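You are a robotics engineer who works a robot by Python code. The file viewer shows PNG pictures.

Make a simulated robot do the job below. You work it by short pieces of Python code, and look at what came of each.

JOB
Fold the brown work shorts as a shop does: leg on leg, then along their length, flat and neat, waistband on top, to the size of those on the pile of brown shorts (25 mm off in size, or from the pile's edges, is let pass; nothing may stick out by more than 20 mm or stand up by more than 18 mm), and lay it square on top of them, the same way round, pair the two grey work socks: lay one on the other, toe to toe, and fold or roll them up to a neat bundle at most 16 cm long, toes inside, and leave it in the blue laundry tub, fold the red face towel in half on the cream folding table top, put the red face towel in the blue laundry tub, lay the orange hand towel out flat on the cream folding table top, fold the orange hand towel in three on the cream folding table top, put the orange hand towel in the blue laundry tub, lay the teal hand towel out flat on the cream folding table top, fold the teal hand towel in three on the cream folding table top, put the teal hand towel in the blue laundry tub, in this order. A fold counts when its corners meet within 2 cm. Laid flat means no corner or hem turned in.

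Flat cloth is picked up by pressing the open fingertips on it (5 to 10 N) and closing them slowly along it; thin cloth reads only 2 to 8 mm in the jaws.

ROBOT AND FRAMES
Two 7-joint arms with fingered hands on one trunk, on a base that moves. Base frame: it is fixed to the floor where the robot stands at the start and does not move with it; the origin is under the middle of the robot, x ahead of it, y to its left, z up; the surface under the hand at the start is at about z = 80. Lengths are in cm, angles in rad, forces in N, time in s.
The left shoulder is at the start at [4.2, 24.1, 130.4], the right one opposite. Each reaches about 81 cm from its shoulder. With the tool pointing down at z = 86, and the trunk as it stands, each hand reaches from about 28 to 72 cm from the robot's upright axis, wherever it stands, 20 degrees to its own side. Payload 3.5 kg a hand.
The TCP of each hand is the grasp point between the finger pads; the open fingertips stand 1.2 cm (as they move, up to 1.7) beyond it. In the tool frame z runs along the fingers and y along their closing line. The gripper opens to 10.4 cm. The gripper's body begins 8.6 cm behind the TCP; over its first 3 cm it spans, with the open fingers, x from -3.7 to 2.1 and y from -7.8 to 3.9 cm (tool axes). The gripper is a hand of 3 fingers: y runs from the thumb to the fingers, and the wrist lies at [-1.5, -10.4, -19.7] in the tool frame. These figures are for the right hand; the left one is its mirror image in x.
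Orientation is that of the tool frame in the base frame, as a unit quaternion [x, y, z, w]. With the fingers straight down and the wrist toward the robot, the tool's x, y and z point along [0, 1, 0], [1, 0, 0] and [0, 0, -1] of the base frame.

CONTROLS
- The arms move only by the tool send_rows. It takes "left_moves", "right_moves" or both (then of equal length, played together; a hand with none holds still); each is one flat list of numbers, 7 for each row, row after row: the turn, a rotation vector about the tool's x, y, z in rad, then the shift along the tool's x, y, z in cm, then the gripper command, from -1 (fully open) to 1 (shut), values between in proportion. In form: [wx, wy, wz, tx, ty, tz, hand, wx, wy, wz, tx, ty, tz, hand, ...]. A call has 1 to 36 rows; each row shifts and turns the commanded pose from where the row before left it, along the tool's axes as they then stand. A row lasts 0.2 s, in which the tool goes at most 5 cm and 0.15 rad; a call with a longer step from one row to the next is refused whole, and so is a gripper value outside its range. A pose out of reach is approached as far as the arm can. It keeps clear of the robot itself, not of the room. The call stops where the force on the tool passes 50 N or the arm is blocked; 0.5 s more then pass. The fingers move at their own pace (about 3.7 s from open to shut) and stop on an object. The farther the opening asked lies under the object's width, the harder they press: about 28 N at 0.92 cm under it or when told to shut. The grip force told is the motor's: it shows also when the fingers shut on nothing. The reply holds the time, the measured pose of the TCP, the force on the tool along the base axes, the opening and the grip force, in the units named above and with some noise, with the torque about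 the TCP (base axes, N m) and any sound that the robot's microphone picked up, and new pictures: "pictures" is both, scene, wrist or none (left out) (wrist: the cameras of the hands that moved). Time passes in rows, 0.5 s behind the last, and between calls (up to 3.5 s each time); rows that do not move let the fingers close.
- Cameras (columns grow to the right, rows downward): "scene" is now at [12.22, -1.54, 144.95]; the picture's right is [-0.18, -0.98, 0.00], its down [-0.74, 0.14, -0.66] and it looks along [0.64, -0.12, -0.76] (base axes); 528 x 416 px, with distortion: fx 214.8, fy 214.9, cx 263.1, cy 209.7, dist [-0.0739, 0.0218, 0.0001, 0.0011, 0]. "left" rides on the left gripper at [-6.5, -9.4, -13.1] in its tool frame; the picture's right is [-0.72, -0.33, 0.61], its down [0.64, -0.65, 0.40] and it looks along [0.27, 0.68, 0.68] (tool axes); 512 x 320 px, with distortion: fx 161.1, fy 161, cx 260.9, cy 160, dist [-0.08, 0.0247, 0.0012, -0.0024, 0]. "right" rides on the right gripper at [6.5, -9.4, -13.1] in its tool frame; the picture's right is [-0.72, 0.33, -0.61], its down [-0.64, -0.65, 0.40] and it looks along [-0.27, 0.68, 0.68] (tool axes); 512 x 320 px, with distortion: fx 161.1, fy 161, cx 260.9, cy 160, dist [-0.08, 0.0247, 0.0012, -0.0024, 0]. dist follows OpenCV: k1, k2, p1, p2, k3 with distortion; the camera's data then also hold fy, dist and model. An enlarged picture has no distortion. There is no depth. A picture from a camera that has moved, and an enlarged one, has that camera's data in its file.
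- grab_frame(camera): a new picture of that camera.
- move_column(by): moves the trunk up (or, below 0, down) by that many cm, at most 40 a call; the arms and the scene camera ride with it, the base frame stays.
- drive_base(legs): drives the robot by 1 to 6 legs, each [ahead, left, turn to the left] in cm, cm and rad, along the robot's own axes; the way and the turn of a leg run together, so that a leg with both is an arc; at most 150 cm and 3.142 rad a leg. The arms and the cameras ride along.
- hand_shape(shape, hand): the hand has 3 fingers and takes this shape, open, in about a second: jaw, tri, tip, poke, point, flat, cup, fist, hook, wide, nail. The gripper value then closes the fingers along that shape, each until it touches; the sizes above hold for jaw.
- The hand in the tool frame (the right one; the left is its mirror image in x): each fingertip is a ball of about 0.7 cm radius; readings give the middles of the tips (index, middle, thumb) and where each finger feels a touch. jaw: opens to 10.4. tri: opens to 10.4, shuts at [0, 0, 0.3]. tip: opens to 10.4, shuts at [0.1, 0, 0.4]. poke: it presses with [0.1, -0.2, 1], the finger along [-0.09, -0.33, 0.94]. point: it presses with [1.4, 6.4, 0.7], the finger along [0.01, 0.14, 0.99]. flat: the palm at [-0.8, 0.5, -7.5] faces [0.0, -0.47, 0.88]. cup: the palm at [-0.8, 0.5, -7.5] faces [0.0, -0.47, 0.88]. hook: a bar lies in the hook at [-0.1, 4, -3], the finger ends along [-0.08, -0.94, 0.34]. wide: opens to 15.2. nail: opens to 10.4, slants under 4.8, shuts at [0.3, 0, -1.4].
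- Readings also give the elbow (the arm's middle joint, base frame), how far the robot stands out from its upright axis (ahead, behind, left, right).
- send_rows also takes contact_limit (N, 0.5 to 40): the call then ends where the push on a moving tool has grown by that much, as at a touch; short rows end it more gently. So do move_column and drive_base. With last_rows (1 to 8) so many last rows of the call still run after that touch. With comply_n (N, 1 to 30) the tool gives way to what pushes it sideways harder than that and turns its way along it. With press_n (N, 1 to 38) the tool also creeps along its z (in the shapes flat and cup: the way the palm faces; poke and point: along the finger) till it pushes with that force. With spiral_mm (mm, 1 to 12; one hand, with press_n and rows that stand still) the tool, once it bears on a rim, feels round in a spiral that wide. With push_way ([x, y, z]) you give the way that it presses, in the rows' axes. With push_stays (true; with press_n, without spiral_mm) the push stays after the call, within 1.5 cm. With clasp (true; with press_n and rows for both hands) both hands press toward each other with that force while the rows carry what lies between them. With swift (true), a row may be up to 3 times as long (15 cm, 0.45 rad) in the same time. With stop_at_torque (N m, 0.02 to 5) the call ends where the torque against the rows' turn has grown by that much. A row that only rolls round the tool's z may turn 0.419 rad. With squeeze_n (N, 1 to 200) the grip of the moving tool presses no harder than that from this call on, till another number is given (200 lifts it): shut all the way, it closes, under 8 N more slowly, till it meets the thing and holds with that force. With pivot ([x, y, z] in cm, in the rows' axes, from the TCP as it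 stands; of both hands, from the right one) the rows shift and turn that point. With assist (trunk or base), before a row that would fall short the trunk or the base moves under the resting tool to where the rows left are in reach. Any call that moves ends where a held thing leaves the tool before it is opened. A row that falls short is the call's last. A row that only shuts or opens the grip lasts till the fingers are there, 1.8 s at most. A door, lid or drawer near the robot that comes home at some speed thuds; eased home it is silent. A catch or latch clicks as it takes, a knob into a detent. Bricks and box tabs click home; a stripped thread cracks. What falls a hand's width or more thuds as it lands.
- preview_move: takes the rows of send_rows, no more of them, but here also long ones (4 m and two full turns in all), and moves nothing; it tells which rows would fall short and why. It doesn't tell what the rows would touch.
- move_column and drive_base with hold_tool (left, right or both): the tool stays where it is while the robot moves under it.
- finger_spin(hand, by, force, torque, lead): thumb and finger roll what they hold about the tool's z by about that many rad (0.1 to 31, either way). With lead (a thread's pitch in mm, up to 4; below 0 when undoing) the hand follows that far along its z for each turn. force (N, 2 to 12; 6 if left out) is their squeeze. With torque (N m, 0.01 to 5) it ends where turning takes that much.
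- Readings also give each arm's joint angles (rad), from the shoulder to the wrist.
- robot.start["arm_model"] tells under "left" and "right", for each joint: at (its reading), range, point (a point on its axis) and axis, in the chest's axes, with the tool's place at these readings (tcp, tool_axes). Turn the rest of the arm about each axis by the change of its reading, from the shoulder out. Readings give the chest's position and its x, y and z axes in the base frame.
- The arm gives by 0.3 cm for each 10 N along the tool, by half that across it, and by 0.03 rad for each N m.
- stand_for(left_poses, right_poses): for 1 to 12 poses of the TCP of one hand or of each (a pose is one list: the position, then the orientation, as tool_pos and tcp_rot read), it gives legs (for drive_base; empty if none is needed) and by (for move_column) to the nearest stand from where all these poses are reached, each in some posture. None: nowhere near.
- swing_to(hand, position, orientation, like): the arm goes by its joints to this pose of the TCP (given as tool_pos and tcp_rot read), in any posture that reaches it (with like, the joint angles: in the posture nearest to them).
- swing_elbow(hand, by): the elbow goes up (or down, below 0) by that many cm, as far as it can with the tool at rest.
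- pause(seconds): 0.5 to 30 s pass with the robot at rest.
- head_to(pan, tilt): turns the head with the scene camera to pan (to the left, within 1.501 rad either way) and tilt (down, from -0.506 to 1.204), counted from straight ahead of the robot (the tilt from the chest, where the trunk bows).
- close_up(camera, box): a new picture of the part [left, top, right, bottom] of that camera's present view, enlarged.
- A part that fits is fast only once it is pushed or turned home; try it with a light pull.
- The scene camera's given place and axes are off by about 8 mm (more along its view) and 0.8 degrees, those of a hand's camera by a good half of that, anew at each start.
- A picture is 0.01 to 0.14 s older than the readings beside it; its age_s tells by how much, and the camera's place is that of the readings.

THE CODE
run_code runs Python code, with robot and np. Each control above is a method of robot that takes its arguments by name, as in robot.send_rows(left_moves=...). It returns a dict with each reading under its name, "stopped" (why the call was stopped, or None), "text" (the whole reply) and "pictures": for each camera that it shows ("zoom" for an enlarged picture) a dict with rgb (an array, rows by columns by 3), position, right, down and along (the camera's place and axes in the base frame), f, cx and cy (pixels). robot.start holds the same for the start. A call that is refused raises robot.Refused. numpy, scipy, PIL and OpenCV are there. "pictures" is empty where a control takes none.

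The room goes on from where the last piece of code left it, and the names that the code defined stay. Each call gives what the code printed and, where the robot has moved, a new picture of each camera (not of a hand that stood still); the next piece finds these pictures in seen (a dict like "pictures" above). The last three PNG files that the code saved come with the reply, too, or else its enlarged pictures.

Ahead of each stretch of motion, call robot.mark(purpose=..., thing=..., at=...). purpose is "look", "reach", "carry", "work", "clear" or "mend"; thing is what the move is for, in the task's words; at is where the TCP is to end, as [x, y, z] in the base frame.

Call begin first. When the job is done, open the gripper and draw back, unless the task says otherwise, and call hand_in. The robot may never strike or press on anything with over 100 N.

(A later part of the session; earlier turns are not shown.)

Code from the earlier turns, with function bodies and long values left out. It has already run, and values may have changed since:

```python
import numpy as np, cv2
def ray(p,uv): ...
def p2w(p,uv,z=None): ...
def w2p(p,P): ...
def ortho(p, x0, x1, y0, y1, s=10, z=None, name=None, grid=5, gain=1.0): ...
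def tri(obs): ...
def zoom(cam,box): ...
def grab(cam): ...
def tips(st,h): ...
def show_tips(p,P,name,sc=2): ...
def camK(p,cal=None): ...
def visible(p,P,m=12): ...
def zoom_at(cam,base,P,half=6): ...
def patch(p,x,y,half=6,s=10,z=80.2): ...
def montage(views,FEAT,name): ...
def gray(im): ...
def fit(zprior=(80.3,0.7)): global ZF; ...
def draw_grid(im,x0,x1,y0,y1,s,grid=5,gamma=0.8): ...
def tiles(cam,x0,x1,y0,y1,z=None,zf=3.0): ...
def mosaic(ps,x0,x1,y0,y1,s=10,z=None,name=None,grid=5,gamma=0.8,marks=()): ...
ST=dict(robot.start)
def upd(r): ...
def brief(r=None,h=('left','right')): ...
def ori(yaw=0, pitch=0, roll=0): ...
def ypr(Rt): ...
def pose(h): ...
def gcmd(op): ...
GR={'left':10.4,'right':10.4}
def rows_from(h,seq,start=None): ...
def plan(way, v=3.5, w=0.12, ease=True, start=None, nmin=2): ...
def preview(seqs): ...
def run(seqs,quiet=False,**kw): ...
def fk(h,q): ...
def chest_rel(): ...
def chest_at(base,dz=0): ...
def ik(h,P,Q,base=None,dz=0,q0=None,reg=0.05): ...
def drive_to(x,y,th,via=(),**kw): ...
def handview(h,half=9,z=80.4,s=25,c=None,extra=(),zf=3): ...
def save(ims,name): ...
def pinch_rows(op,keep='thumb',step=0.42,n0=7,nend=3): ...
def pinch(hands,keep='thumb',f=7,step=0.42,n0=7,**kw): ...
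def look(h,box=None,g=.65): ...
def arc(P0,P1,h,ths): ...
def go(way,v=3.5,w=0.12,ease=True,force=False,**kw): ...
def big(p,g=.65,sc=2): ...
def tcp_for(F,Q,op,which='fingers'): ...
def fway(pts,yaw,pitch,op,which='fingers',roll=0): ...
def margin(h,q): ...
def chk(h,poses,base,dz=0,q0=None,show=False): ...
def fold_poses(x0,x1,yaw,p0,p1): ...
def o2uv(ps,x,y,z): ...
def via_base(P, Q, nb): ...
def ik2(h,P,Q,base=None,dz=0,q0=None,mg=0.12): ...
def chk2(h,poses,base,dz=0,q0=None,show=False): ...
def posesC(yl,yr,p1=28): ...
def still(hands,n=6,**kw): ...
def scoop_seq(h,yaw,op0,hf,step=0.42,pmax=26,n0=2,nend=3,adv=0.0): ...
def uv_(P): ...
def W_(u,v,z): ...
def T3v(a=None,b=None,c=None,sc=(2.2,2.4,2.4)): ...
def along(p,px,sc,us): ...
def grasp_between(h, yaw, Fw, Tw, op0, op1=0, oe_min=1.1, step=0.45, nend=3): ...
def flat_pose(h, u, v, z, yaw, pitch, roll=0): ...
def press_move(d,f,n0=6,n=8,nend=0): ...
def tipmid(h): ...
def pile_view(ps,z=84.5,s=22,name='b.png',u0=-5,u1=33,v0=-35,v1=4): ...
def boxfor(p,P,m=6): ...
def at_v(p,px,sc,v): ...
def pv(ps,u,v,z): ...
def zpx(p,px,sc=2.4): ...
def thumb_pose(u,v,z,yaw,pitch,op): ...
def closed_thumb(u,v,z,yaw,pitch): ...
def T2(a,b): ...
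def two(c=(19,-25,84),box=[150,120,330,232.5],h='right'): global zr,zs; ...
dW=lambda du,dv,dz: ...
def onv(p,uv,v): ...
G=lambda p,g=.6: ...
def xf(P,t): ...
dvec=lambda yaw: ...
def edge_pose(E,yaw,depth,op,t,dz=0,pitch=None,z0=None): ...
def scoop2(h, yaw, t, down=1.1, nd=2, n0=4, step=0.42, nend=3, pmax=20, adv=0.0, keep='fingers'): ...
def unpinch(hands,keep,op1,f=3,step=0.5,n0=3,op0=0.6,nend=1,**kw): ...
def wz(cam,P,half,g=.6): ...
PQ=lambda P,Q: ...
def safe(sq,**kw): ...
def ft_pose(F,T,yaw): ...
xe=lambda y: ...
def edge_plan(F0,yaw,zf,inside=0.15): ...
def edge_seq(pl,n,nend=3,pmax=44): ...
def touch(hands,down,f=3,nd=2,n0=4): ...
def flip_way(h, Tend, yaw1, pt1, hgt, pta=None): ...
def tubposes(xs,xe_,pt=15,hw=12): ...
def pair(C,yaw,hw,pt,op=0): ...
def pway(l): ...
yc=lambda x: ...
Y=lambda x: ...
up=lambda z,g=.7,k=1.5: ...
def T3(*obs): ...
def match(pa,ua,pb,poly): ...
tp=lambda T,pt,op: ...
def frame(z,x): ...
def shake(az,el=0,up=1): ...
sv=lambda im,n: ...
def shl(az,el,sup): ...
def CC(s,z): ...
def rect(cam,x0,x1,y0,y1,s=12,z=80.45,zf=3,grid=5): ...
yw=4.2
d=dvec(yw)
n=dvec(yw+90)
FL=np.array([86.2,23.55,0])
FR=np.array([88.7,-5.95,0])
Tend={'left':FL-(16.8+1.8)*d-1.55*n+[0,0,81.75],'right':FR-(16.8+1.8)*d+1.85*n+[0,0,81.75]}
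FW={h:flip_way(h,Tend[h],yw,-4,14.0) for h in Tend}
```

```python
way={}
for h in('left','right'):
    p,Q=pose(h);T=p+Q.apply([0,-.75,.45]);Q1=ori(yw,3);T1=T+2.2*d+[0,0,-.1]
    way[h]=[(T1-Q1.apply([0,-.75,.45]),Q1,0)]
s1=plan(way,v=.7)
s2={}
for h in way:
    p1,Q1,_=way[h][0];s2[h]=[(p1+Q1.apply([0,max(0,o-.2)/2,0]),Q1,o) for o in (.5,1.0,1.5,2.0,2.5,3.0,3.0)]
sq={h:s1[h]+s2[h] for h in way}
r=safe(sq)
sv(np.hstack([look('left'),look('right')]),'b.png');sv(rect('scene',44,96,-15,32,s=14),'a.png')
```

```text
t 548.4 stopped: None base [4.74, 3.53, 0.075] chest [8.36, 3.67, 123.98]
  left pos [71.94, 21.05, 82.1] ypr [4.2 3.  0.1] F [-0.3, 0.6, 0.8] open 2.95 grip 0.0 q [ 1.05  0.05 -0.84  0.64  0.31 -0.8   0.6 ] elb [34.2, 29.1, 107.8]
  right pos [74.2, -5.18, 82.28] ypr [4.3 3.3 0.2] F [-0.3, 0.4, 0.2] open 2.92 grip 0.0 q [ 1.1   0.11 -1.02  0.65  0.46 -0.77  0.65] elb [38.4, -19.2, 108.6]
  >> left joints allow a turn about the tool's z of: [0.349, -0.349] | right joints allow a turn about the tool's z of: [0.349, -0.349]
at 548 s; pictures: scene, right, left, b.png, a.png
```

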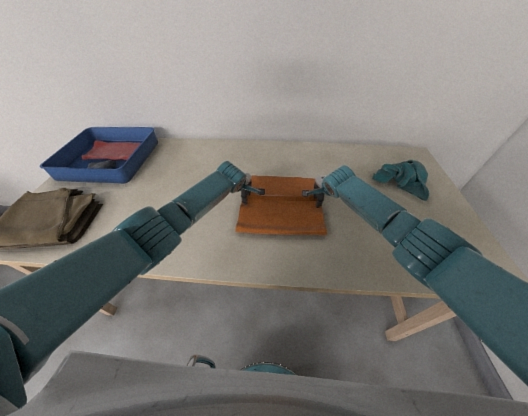

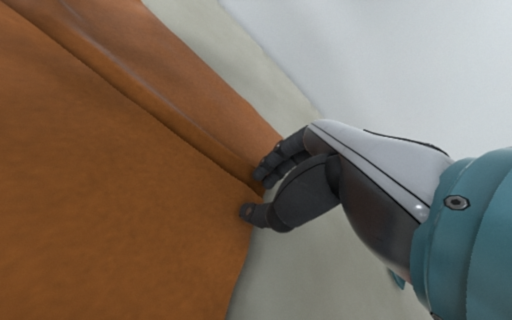

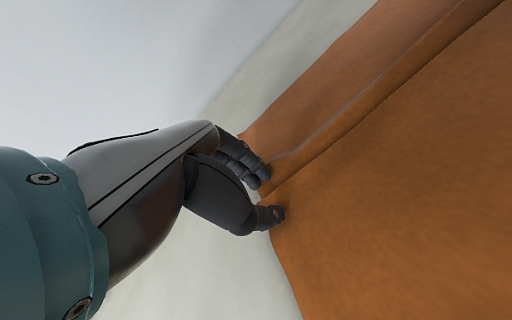

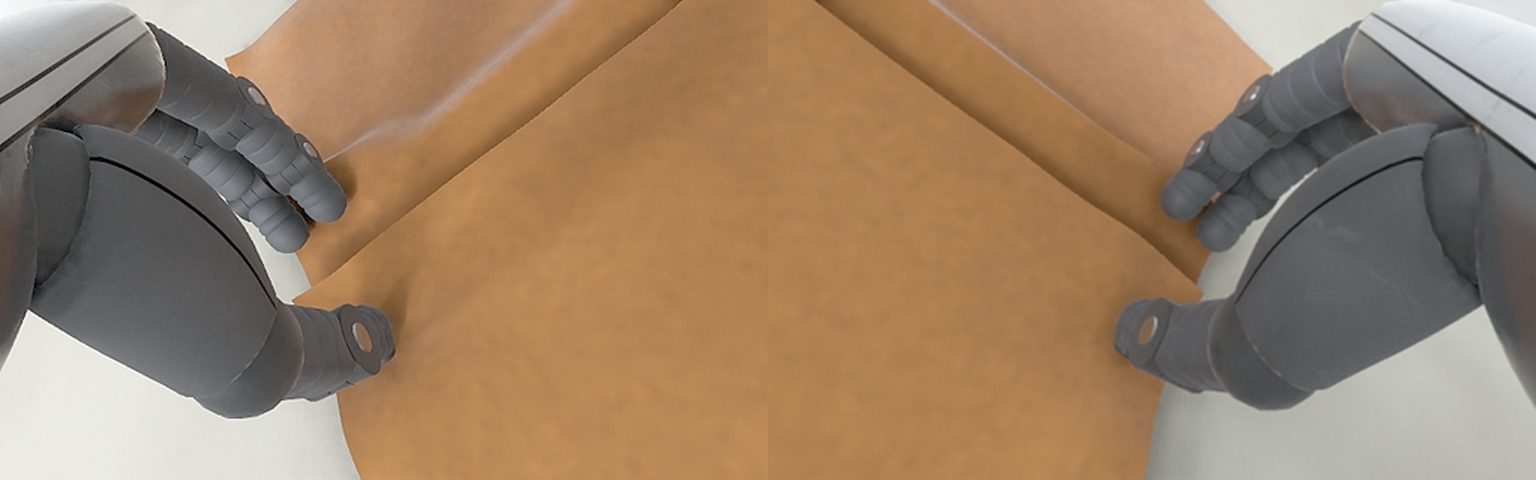

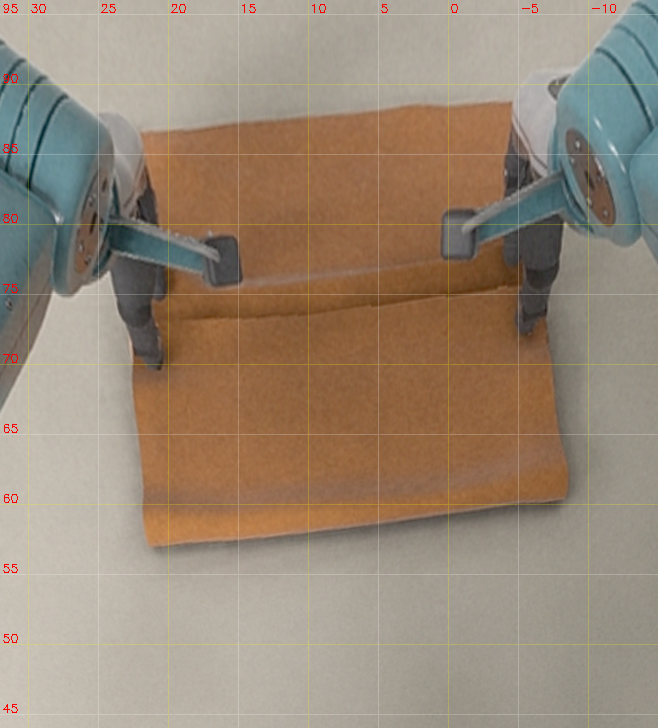

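```python
CL=np.array([56.8,21.6,0]);CR=np.array([60.1,-8.3,0])
F0={'left':CL+2.3*d-2.0*n,'right':CR+2.3*d+2.0*n}
way={}
for h in F0:
    p,Q=pose(h);Q1=ori(yw,1)
    way[h]=[(p+[0,0,2.2]-0.6*d,Q,3.2),(p+[0,0,4.2]-6*d,Q1,3.8),(tcp_for(F0[h]+[0,0,85],Q1,4.4),Q1,4.4)]
robot.mark(purpose='reach',thing='orange hand towel (first crease)',at=[float(x) for x in way['right'][-1][0]])
r=go(way,v=1.8)
sv(np.hstack([handview('left',half=8,c=F0['left']+[1,0,0],z=81),handview('right',half=8,c=F0['right']+[1,0,0],z=81)]),'b.png');sv(rect('scene',44,96,-15,32,s=14),'a.png')
```

```text
t 551.2 stopped: None base [4.74, 3.53, 0.075] chest [8.38, 3.66, 123.95]
  left pos [56.34, 19.58, 85.25] ypr [ 4.2  1.1 -0. ] F [-0.2, 0.3, 0.2] open 4.24 grip 0.1 q [ 0.68  0.4  -0.87  1.72  0.19 -1.36  0.87] elb [24.9, 38.9, 100.8]
  right pos [59.35, -6.34, 85.33] ypr [ 4.1  1.  -0.2] F [-0.1, 0.7, 0.0] open 4.26 grip 0.0 q [ 0.85  0.52 -1.08  1.7   0.33 -1.28  1.03] elb [32.7, -31.5, 104.5]
  >> left joints allow a turn about the tool's z of: [2.269, -2.094] | right joints allow a turn about the tool's z of: [1.92, -2.094]
at 551 s; pictures: scene, right, left, b.png, a.png
```

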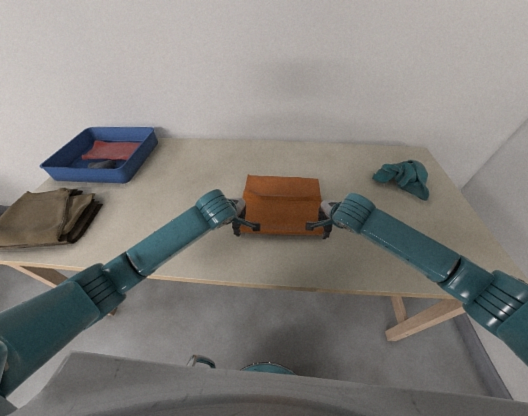

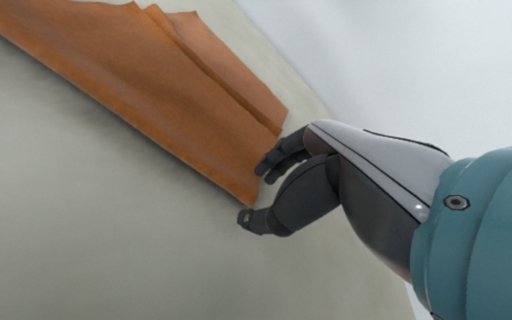

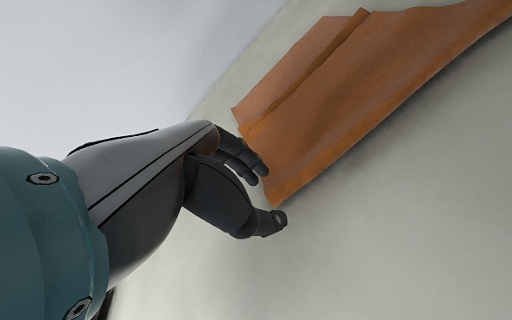

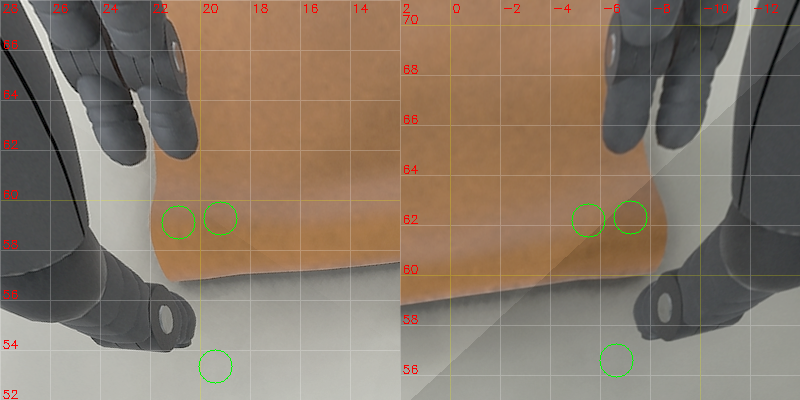

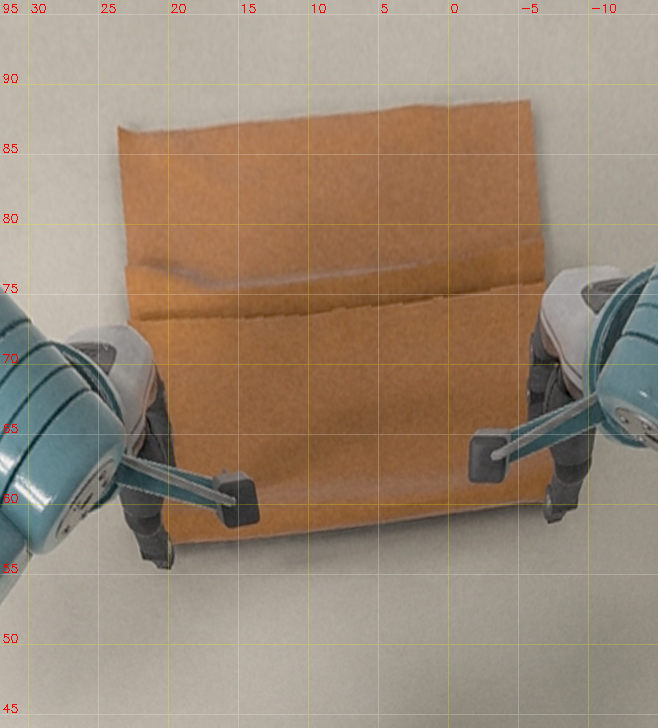

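```python
F0={'left':np.array([59.1,19.55,81.08]),'right':np.array([62.3,-6.2,81.08])}
Q1=ori(yw,0)
robot.mark(purpose='work',thing='orange hand towel (draw its crease to the table edge)',at=[float(x) for x in tcp_for(F0['right']-6*d,Q1,4.4)])
r=go({h:[(tcp_for(F0[h],Q1,4.4),Q1,4.4)] for h in F0},v=0.9)
print(tips(ST,'left').round(2),tips(ST,'right').round(2))
```

```text
t 553.1 stopped: None base [4.74, 3.53, 0.075] chest [8.29, 3.66, 124.05]
  left pos [56.25, 19.32, 81.69] ypr [ 4.2  0.2 -0.1] F [-0.2, 0.9, 3.5] open 4.39 grip 0.0 q [ 0.66  0.39 -0.91  1.62  0.17 -1.26  0.9 ] elb [24.5, 38.4, 100.4]
  right pos [59.45, -6.35, 81.73] ypr [4.2 0.1 0.2] F [-0.3, -0.5, 4.7] open 4.28 grip 0.1 q [ 0.81  0.49 -1.09  1.59  0.3  -1.18  1.02] elb [32.0, -30.7, 103.5]
  >> left joints allow a turn about the tool's z of: [2.094, -1.745] | right joints allow a turn about the tool's z of: [1.745, -1.92]
[[59.17 18.93 81.3 ]
 [59.01 20.55 81.46]
 [53.23 19.13 81.38]] [[62.28 -5.47 81.28]
 [62.31 -7.26 81.31]
 [56.67 -6.68 81.44]]
at 553 s; pictures: scene, right, left
```

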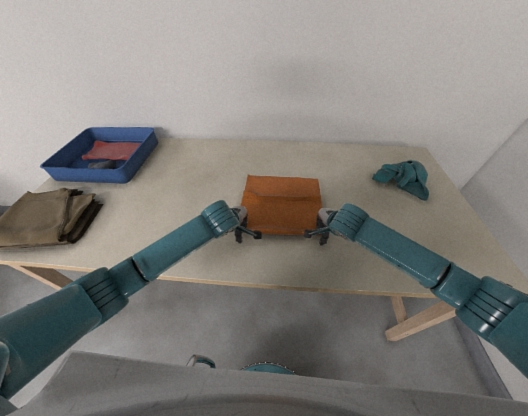

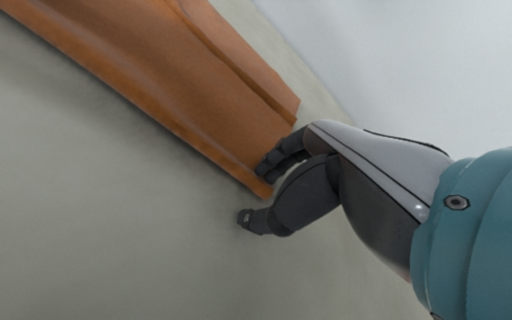

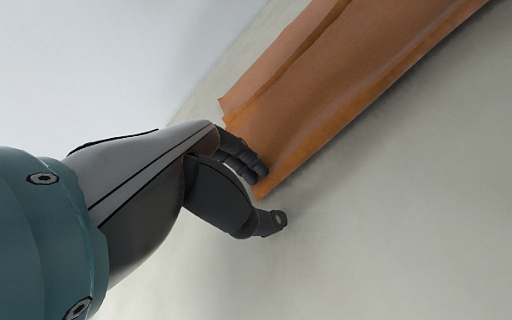

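```python
r=go({'left':[(pose('left')[0]-5*d,None,None)],'right':[(pose('right')[0]-5.5*d,None,None)]},v=1.0)
sv(np.hstack([look('left'),look('right')]),'b.png');sv(rect('scene',44,96,-15,32,s=14),'a.png')
```

```text
t 555.2 stopped: None base [4.74, 3.53, 0.075] chest [8.35, 3.67, 124.03]
  left pos [51.37, 19.0, 81.7] ypr [ 4.2  0.4 -0.1] F [2.0, 0.0, 3.8] open 4.38 grip 0.1 q [ 0.55  0.45 -0.91  1.82  0.1  -1.34  0.96] elb [21.4, 39.9, 99.2]
  right pos [54.1, -6.7, 81.74] ypr [4.2 0.3 0.2] F [2.4, 0.7, 4.2] open 4.31 grip 0.0 q [ 0.72  0.58 -1.11  1.82  0.22 -1.28  1.12] elb [29.6, -33.2, 102.7]
  >> left joints allow a turn about the tool's z of: [2.967, -1.396] | right joints allow a turn about the tool's z of: [1.571, -2.793]
at 555 s; pictures: scene, right, left, b.png, a.png
```

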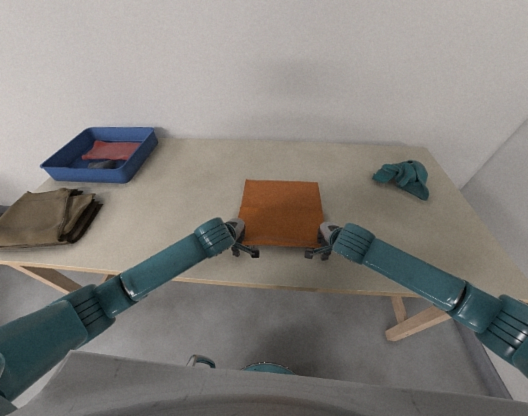

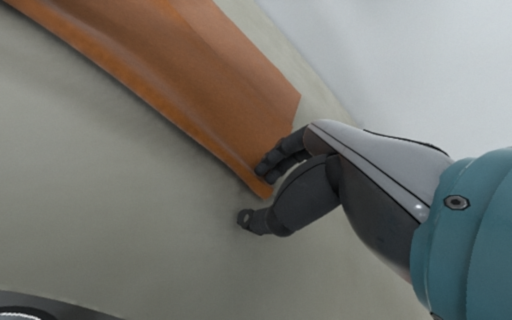

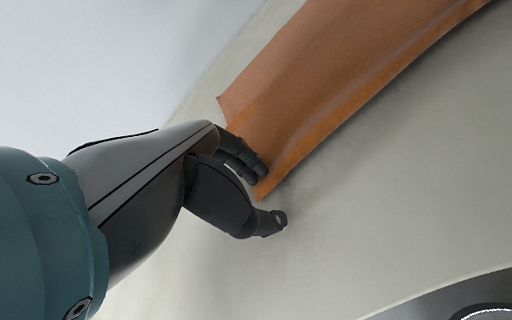

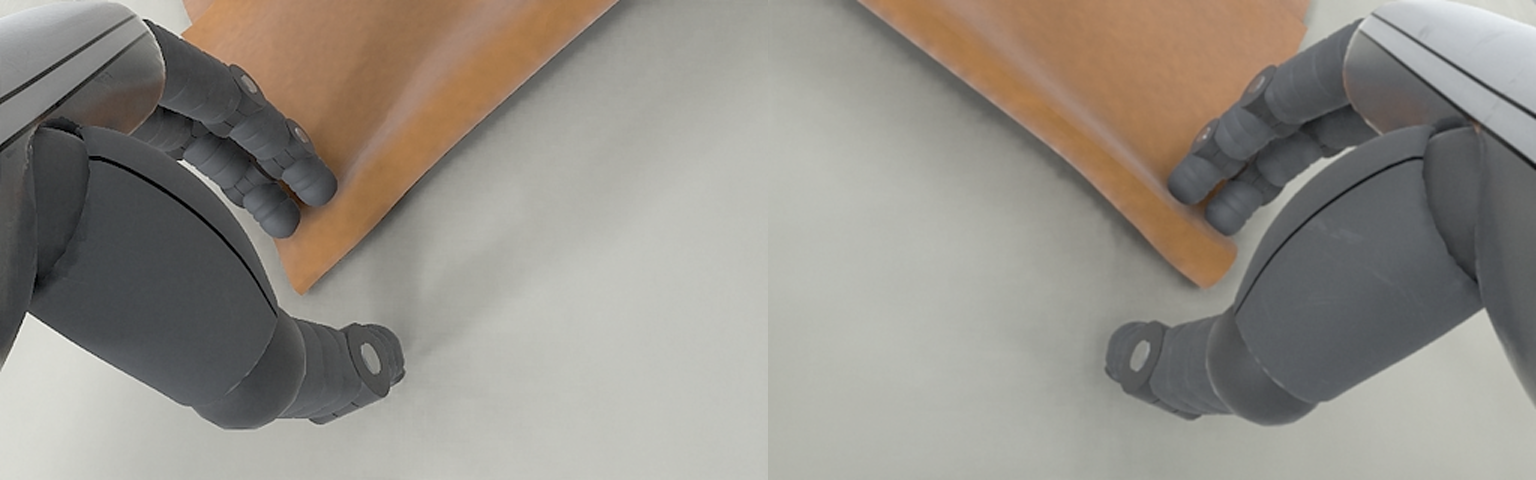

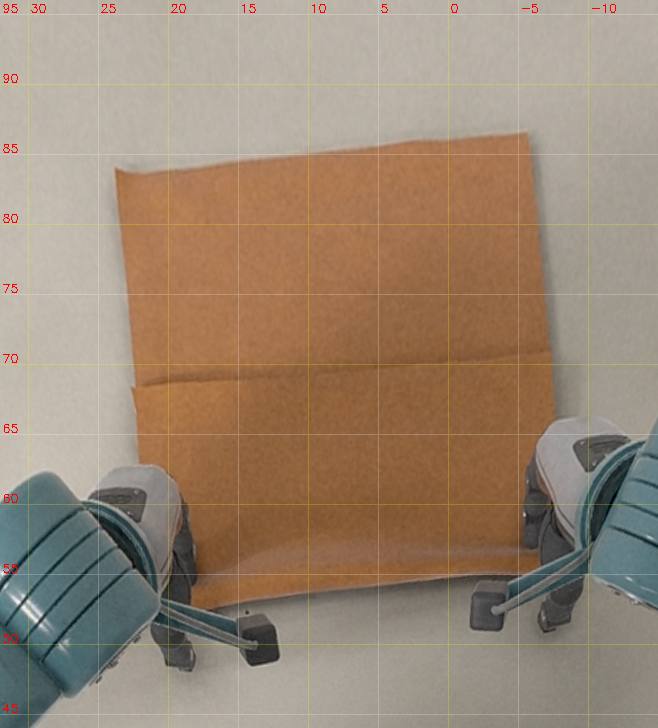

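```python
def edge_seq2(pl,n,nend=3,pmax=44,dend=1.9,lift=.15):
    out=[];d=dvec(pl['yaw']);Fm=pl['E']+0.95*d
    for i in range(1,n+1): out.append(ft_pose(pl['F0']+(Fm-pl['F0'])*i/n,pl['T'],pl['yaw']))
    d0=out[-1][2]+1.45;u=d*np.cos(np.radians(pmax))+[0,0,np.sin(np.radians(pmax))]
    for i in range(1,4):
        F=Fm+(pl['F1']-Fm)*i/3+[0,0,lift*i/3];dd=d0+(dend-d0)*i/3;p,Q,op=ft_pose(F,F-dd*u,pl['yaw']);out.append((p,Q,op if i<3 else 0))
    return out+[out[-1]]*nend
def drag_edge(hs,yaw,Tz=79.0,dend=1.9,step=1.1,inside=0.1):
    sq={};N=0;I={}
    for h in hs:
        p,Q=pose(h);op=GR[h];F=p+Q.apply([0,op/2+.72,.36]);pl=edge_plan(F[:2],yaw,F[2],inside);pl['T'][2]=Tz
        I[h]=(F,p+Q.apply([0,-op/2-.72,.28]),pl);N=max(N,int(np.ceil((np.linalg.norm(F-pl['E'])-4.8)/step)))
    dd=dvec(yaw)
    for h in hs:
        F,T,pl=I[h];Fa=pl['E']+4.75*dd;Ta=T+(Fa-F);Fb=pl['E']+3.6*dd;s=[]
        u=np.cumsum(np.minimum(1,(np.arange(N+1)+1)/2.));u/=u[-1]
        for f in u: s.append(ft_pose(F+(Fa-F)*f,T+(Ta-T)*f,yaw))
        for i in range(1,5): s.append(ft_pose(Fa+(Fb-Fa)*i/4,Ta+(pl['T']-Ta)*i/4,yaw))
        pl['F0']=Fb;sq[h]=s+edge_seq2(pl,8,dend=dend)
    return sq
sq=drag_edge(['left','right'],yw)
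for p,Q,op in sq['left']: print(p.round(2),round(ypr(Q)[1],1),round(op,2),(p+Q.apply([0,-max(op,.4)/2-.72,.28])).round(2))
```

```text
[50.88 18.96 81.7 ] 0.4 4.39 [47.98 18.75 81.4 ]
[49.91 18.89 81.7 ] 0.4 4.39 [47.01 18.68 81.4 ]
[48.94 18.82 81.7 ] 0.4 4.39 [46.04 18.61 81.4 ]
[47.97 18.75 81.7 ] 0.4 4.39 [45.07 18.54 81.4 ]
[47.   18.68 81.7 ] 0.4 4.39 [44.1  18.47 81.4 ]
[46.03 18.61 81.7 ] 0.4 4.39 [43.13 18.39 81.4 ]
[45.06 18.54 81.7 ] 0.4 4.39 [42.16 18.32 81.4 ]
[44.09 18.47 81.7 ] 0.4 4.39 [41.19 18.25 81.4 ]
[43.12 18.39 81.7 ] 0.4 4.39 [40.22 18.18 81.4 ]
[42.15 18.32 81.7 ] 0.4 4.39 [39.25 18.11 81.4 ]
[41.98 18.31 81.4 ] 6.6 4.13 [39.25 18.11 80.8 ]
[41.79 18.3  81.09] 13.3 3.95 [39.24 18.11 80.2 ]
[41.61 18.28 80.78] 20.3 3.84 [39.24 18.11 79.6 ]
[41.43 18.27 80.46] 27.5 3.81 [39.24 18.11 79.  ]
[41.26 18.26 80.46] 29.3 3.52 [39.24 18.11 79.  ]
[41.08 18.24 80.45] 31.3 3.23 [39.24 18.11 79.  ]
[40.91 18.23 80.45] 33.5 2.94 [39.24 18.11 79.  ]
[40.73 18.22 80.44] 36.1 2.67 [39.24 18.11 79.  ]
[40.55 18.21 80.43] 39.0 2.4 [39.24 18.11 79.  ]
[40.37 18.19 80.42] 42.3 2.15 [39.24 18.11 79.  ]
[40.19 18.18 80.4 ] 46.1 1.9 [39.24 18.11 79.  ]
[40.01 18.17 80.38] 50.5 1.68 [39.24 18.11 79.  ]
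[39.79 18.15 80.69] 45.7 1.27 [39.05 18.1  79.53]
[39.66 18.14 80.88] 46.0 0.86 [39.06 18.1  79.86]
[39.52 18.13 81.07] 46.4 0 [39.09 18.1  80.21]
[39.52 18.13 81.07] 46.4 0 [39.09 18.1  80.21]
[39.52 18.13 81.07] 46.4 0 [39.09 18.1  80.21]
[39.52 18.13 81.07] 46.4 0 [39.09 18.1  80.21]
at 555 s; pictures: none, as the robot has not moved
```

```python
robot.mark(purpose='reach',thing='orange hand towel (grip its crease at the table edge)',at=[float(x) for x in sq['right'][-1][0]])
r=safe(sq,squeeze_n=9)
print(ST['left_fingertips'],ST['right_fingertips'])
sv(np.hstack([look('left'),look('right')]),'b.png');sv(rect('scene',34,80,-15,32,s=16),'a.png')
```

```text
t 561.3 stopped: None base [4.73, 3.53, 0.075] chest [8.33, 3.66, 123.97]
  left pos [39.37, 18.1, 81.12] ypr [ 3.6 46.1  0.3] F [-0.5, -0.4, 6.1] open 0.0 grip 8.7 q [ 0.03  0.58 -1.2   1.88 -1.4  -1.19  1.79] elb [6.7, 41.9, 97.0]
  right pos [41.39, -7.65, 81.04] ypr [ 3.8 46.2  0.2] F [-1.5, 0.6, 6.1] open 0.0 grip 9.4 q [ 0.2   0.66 -1.41  1.89 -1.31 -1.35  1.87] elb [16.4, -36.0, 98.3]
  >> left joints allow a turn about the tool's z of: [4.887, -1.571] | right joints allow a turn about the tool's z of: [2.094, -4.887]
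[[-0.61, 0.46, 0.57], [1.08, 0.59, 0.5], [0.02, -0.91, 0.41]] [[0.67, 0.8, 0.61], [-1.08, 0.96, 0.55], [0.02, -1.13, 0.38]]
at 561 s; pictures: scene, right, left, b.png, a.png
```

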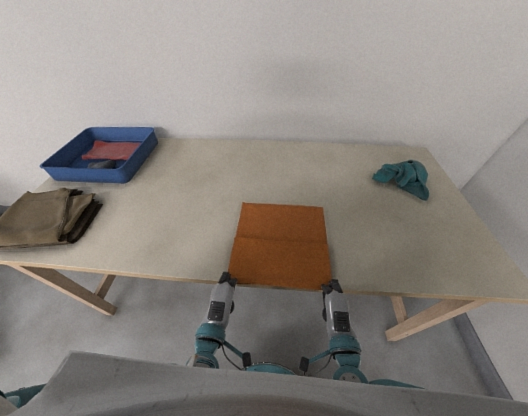

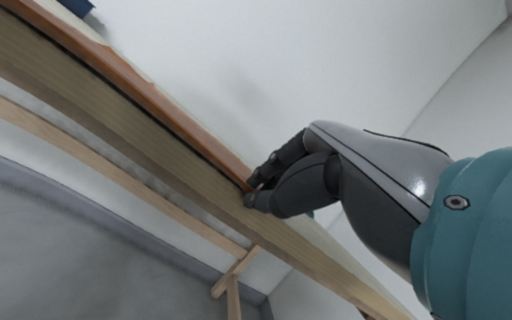

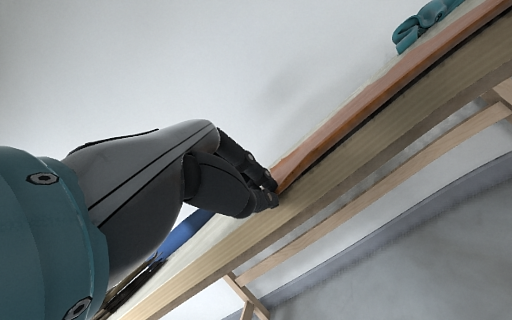

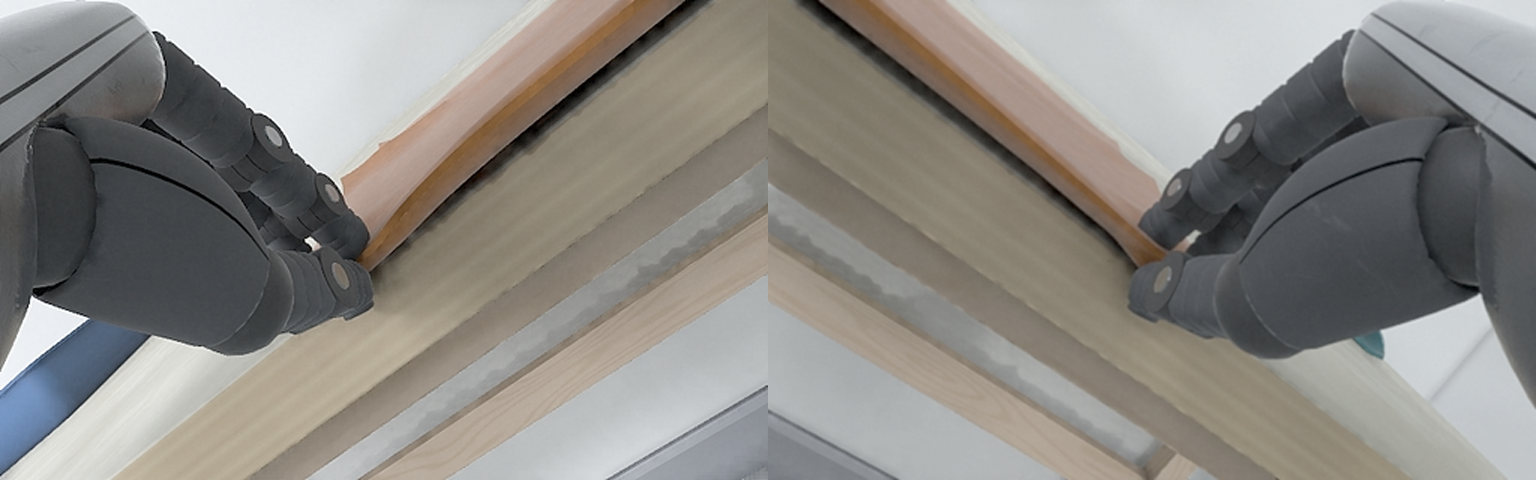

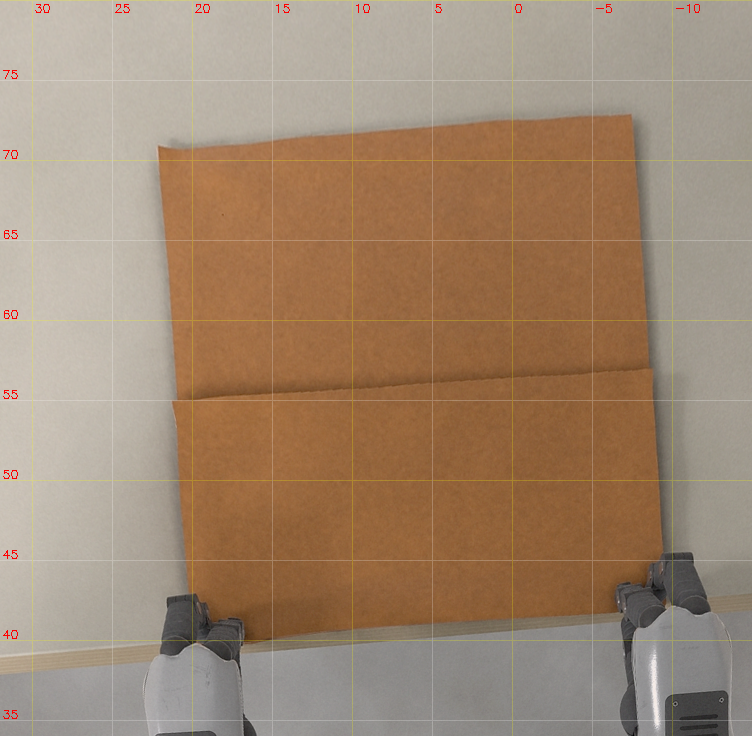

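```python
sv(np.hstack([look('left',[235,165,315,215]),look('right',[215,165,295,215])]),'b.png')
sv(np.hstack([up(wz('scene',[40,18,81],28)),up(wz('scene',[42,-7,81],28))]),'a.png')
```

```text
at 561 s; pictures: b.png, a.png
```

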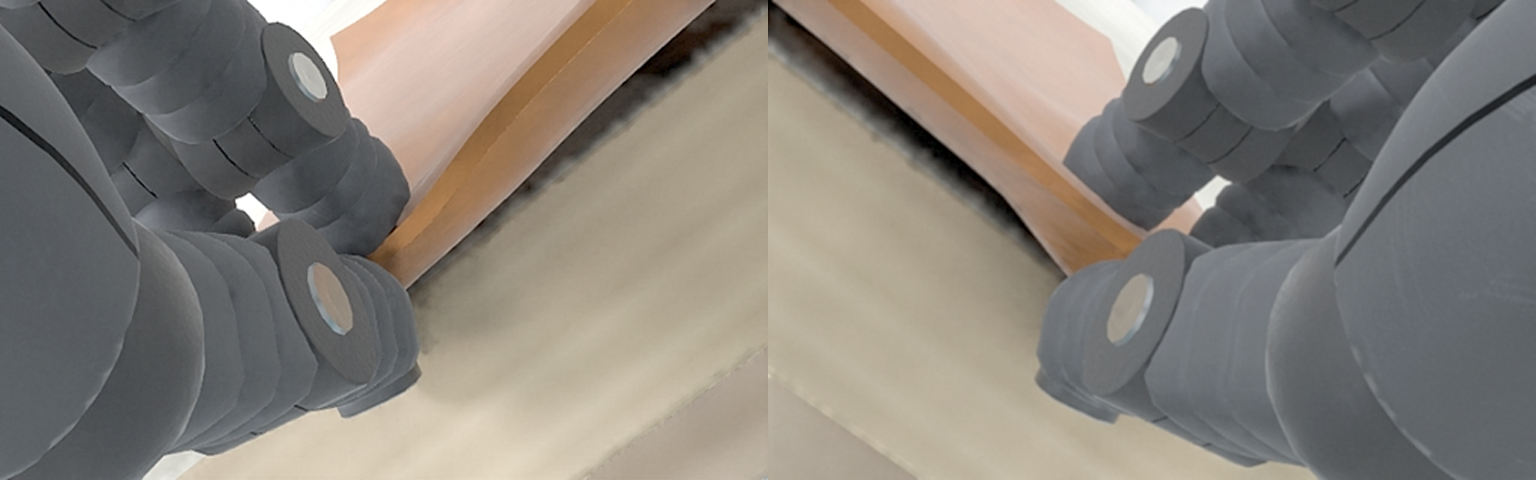

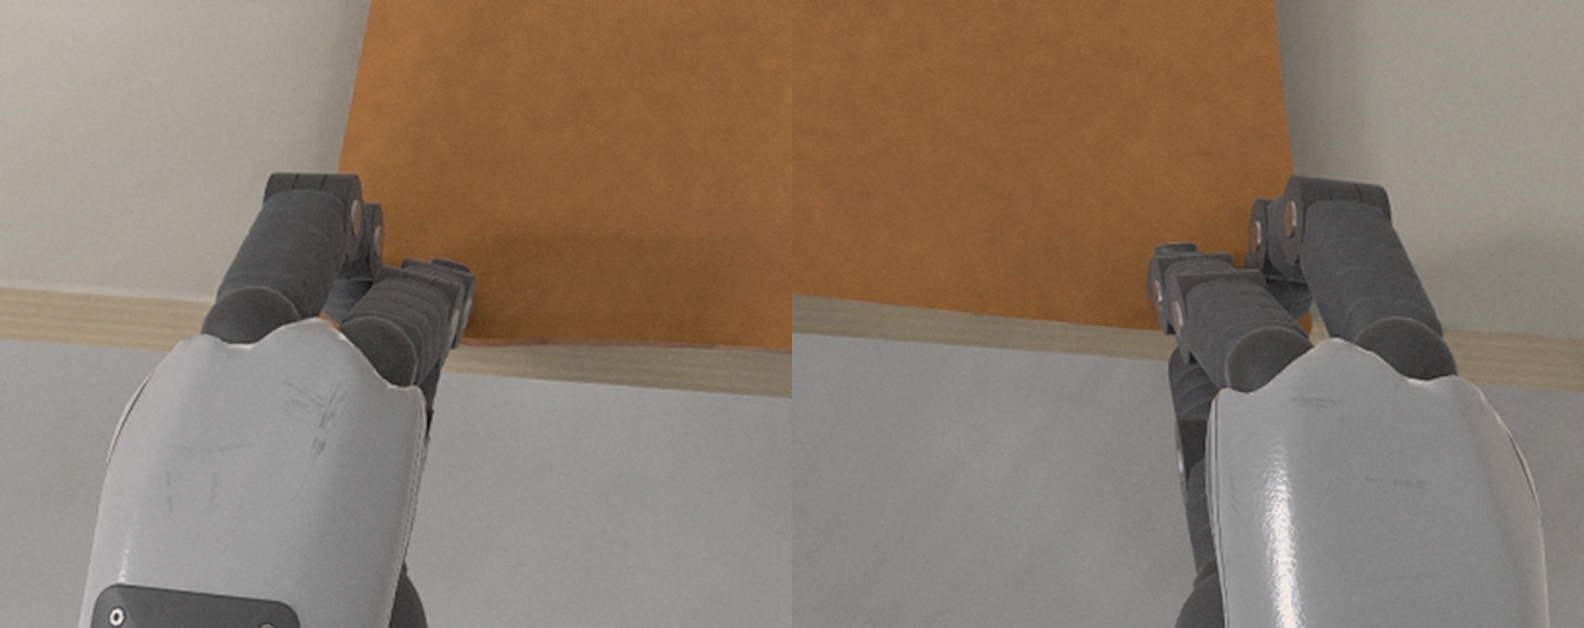

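```python
sq={}
for h in('left','right'):
    p,Q=pose(h);F=p+Q.apply([0,.9,.4]);T=p+Q.apply([0,-.9,.35])
    pl=edge_plan((F+2*d)[:2],yw,81.3,0.1);pl['T'][2]=79.15;E=pl['E'];pl['F0']=E+(2.5 if h=='left' else 2.3)*d
    Fu=pl['F0']+[0,0,1.15];s=[]
    for i in range(1,7):
        f=i/6;s.append(ft_pose(F+(Fu-F)*f+[0,0,.3*np.sin(np.pi*f)],T+(pl['T']+[0,0,.5]-T)*f,yw))
    s+=[ft_pose(Fu-[0,0,.6],pl['T']+[0,0,.2],yw),ft_pose(pl['F0'],pl['T'],yw),ft_pose(pl['F0'],pl['T'],yw)]
    sq[h]=s+edge_seq2(pl,4,dend=1.95)
robot.mark(purpose='mend',thing='orange hand towel (grip its crease deeper)',at=[float(x) for x in sq['right'][-1][0]])
r=safe(sq,squeeze_n=9)
print(ST['left_fingertips'],ST['right_fingertips'])
sv(np.hstack([look('left'),look('right')]),'b.png');sv(rect('scene',34,80,-15,32,s=16),'a.png')
```

```text
t 565.6 stopped: None base [4.74, 3.53, 0.075] chest [8.37, 3.67, 123.97]
  left pos [39.56, 18.14, 80.94] ypr [ 4.3 46.2  0.2] F [0.1, -0.3, 4.6] open 1.27 grip 9.2 q [ 0.03  0.56 -1.18  1.87 -1.41 -1.19  1.8 ] elb [6.5, 41.5, 96.8]
  right pos [41.62, -7.66, 80.85] ypr [ 4.6 46.3 -0.2] F [-1.6, 1.8, 2.6] open 1.28 grip 8.9 q [ 0.2   0.66 -1.4   1.88 -1.31 -1.34  1.87] elb [16.5, -36.1, 98.3]
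  >> left joints allow a turn about the tool's z of: [4.887, -1.571] | right joints allow a turn about the tool's z of: [2.094, -4.887]
[[-0.66, 1.12, 0.4], [1.04, 0.99, 0.36], [-0.05, -0.8, 0.14]] [[0.58, 1.02, 0.31], [-1.07, 1.3, 0.29], [0.11, -0.73, 0.06]]
at 566 s; pictures: scene, right, left, b.png, a.png
```

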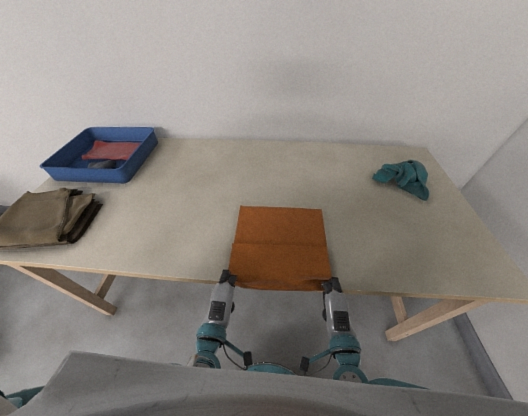

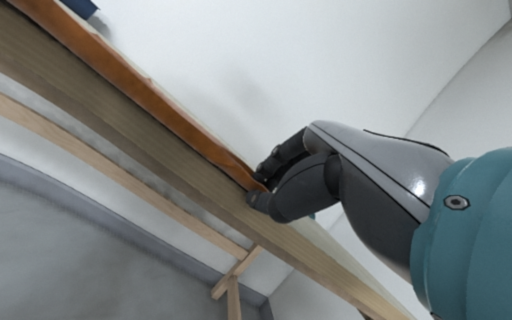

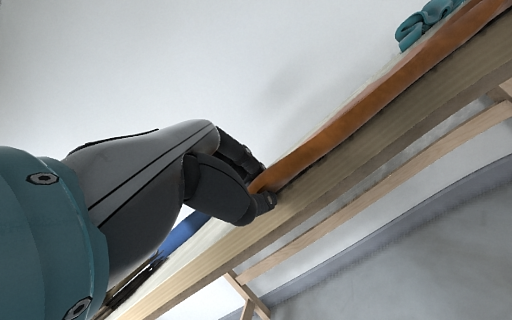

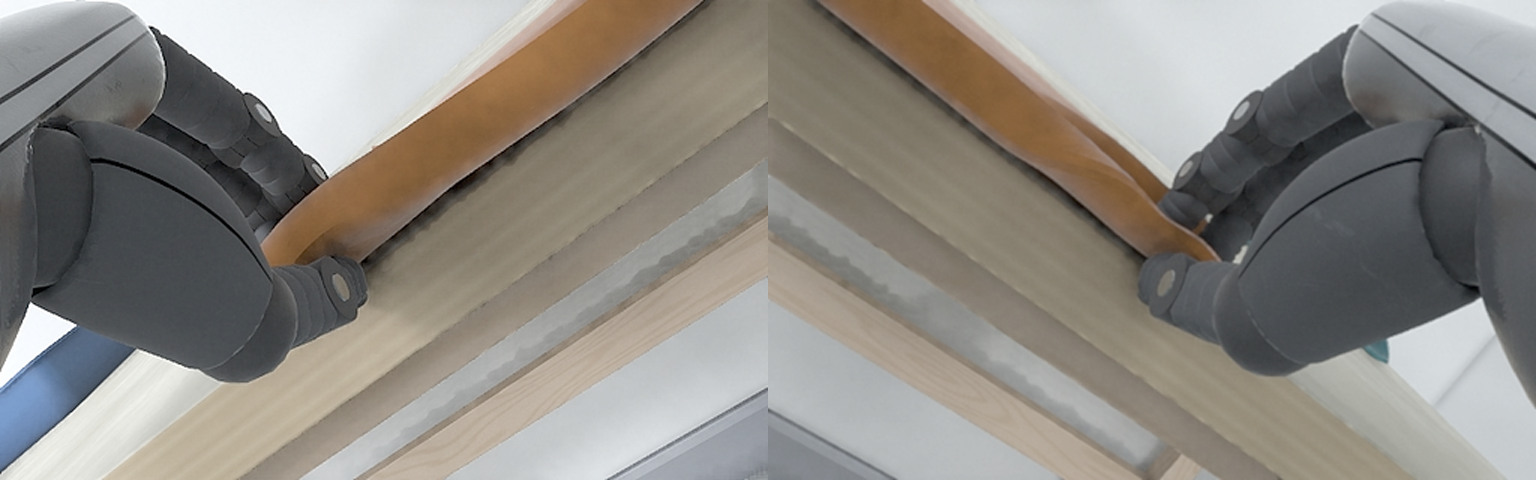

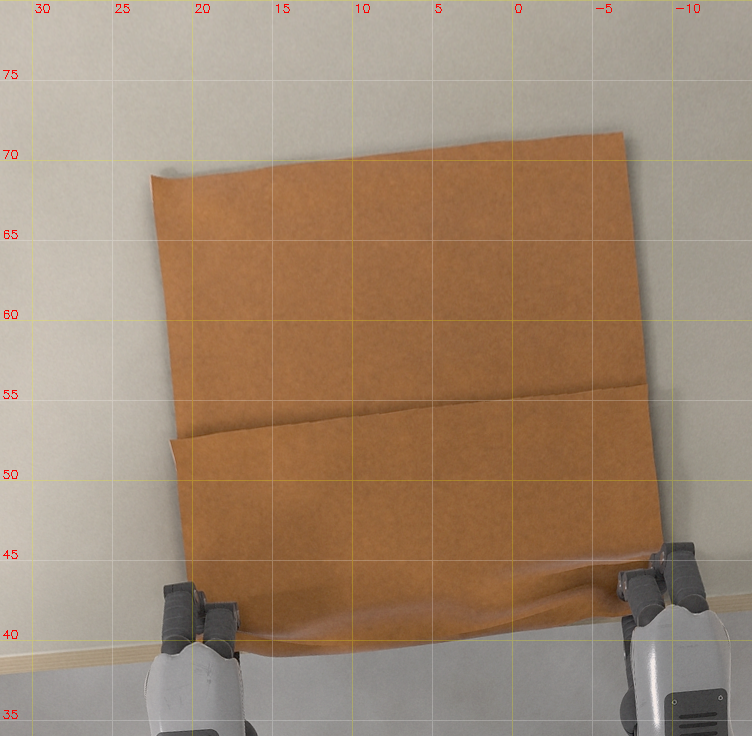

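```python
yw=5.2;d=dvec(yw);n=dvec(yw+90)
FL=np.array([68.75,22.5,0]);FR=np.array([71.7,-6.9,0])
Tend={'left':FL-2.9*d-1.8*n+[0,0,82.35],'right':FR-2.6*d+1.95*n+[0,0,82.35]}
FW={h:flip_way(h,Tend[h],yw,-8,13.6) for h in Tend}
for h in FW: print(h,[(p.round(1).tolist(),round(ypr(Q)[1])) for p,Q,o in FW[h]])
robot.mark(purpose='work',thing='orange hand towel (fold the doubled part over the last third)',at=[float(x) for x in FW['right'][-1][0]])
r=go({h:[(pose(h)[0]+[0,0,1.3],None,0),(pose(h)[0]+1.7*d+[0,0,3.3],ori(yw,42),0)]+FW[h][1:3] for h in FW},v=1.5)
sv(np.hstack([up(grab('left')),up(grab('right'))]),'b.png');sv(rect('scene',40,86,-15,32,s=16),'a.png')
```

```text
left [([40.9, 18.3, 82.7], 43), ([46.4, 18.7, 87.8], 31), ([51.5, 19.2, 92.6], 20), ([54.8, 19.5, 92.8], 13), ([60.0, 19.9, 88.6], 4), ([64.7, 20.3, 84.8], -4), ([66.8, 20.5, 82.6], -8)]
right [([43.0, -7.5, 82.6], 43), ([48.6, -7.0, 87.7], 31), ([54.0, -6.5, 92.6], 20), ([57.3, -6.2, 92.8], 13), ([62.7, -5.8, 88.6], 4), ([67.6, -5.3, 84.8], -4), ([69.7, -5.1, 82.6], -8)]
t 568.8 stopped: None base [4.74, 3.53, 0.075] chest [8.38, 3.67, 123.96]
  left pos [51.47, 19.23, 92.56] ypr [ 4.6 19.6 -0.6] F [-0.6, 0.1, 1.0] open 1.23 grip 9.3 q [ 0.48  0.5  -0.86  2.18 -0.18 -1.43  0.98] elb [19.4, 41.2, 98.9]
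  right pos [54.01, -6.52, 92.48] ypr [ 5.  19.5 -0.4] F [-1.1, 1.0, 0.5] open 1.22 grip 8.7 q [ 0.68  0.66 -1.07  2.17 -0.08 -1.42  1.18] elb [28.5, -35.4, 103.3]
  >> left joints allow a turn about the tool's z of: [4.887, -1.222] | right joints allow a turn about the tool's z of: [1.396, -4.887]
at 569 s; pictures: scene, right, left, b.png, a.png
```

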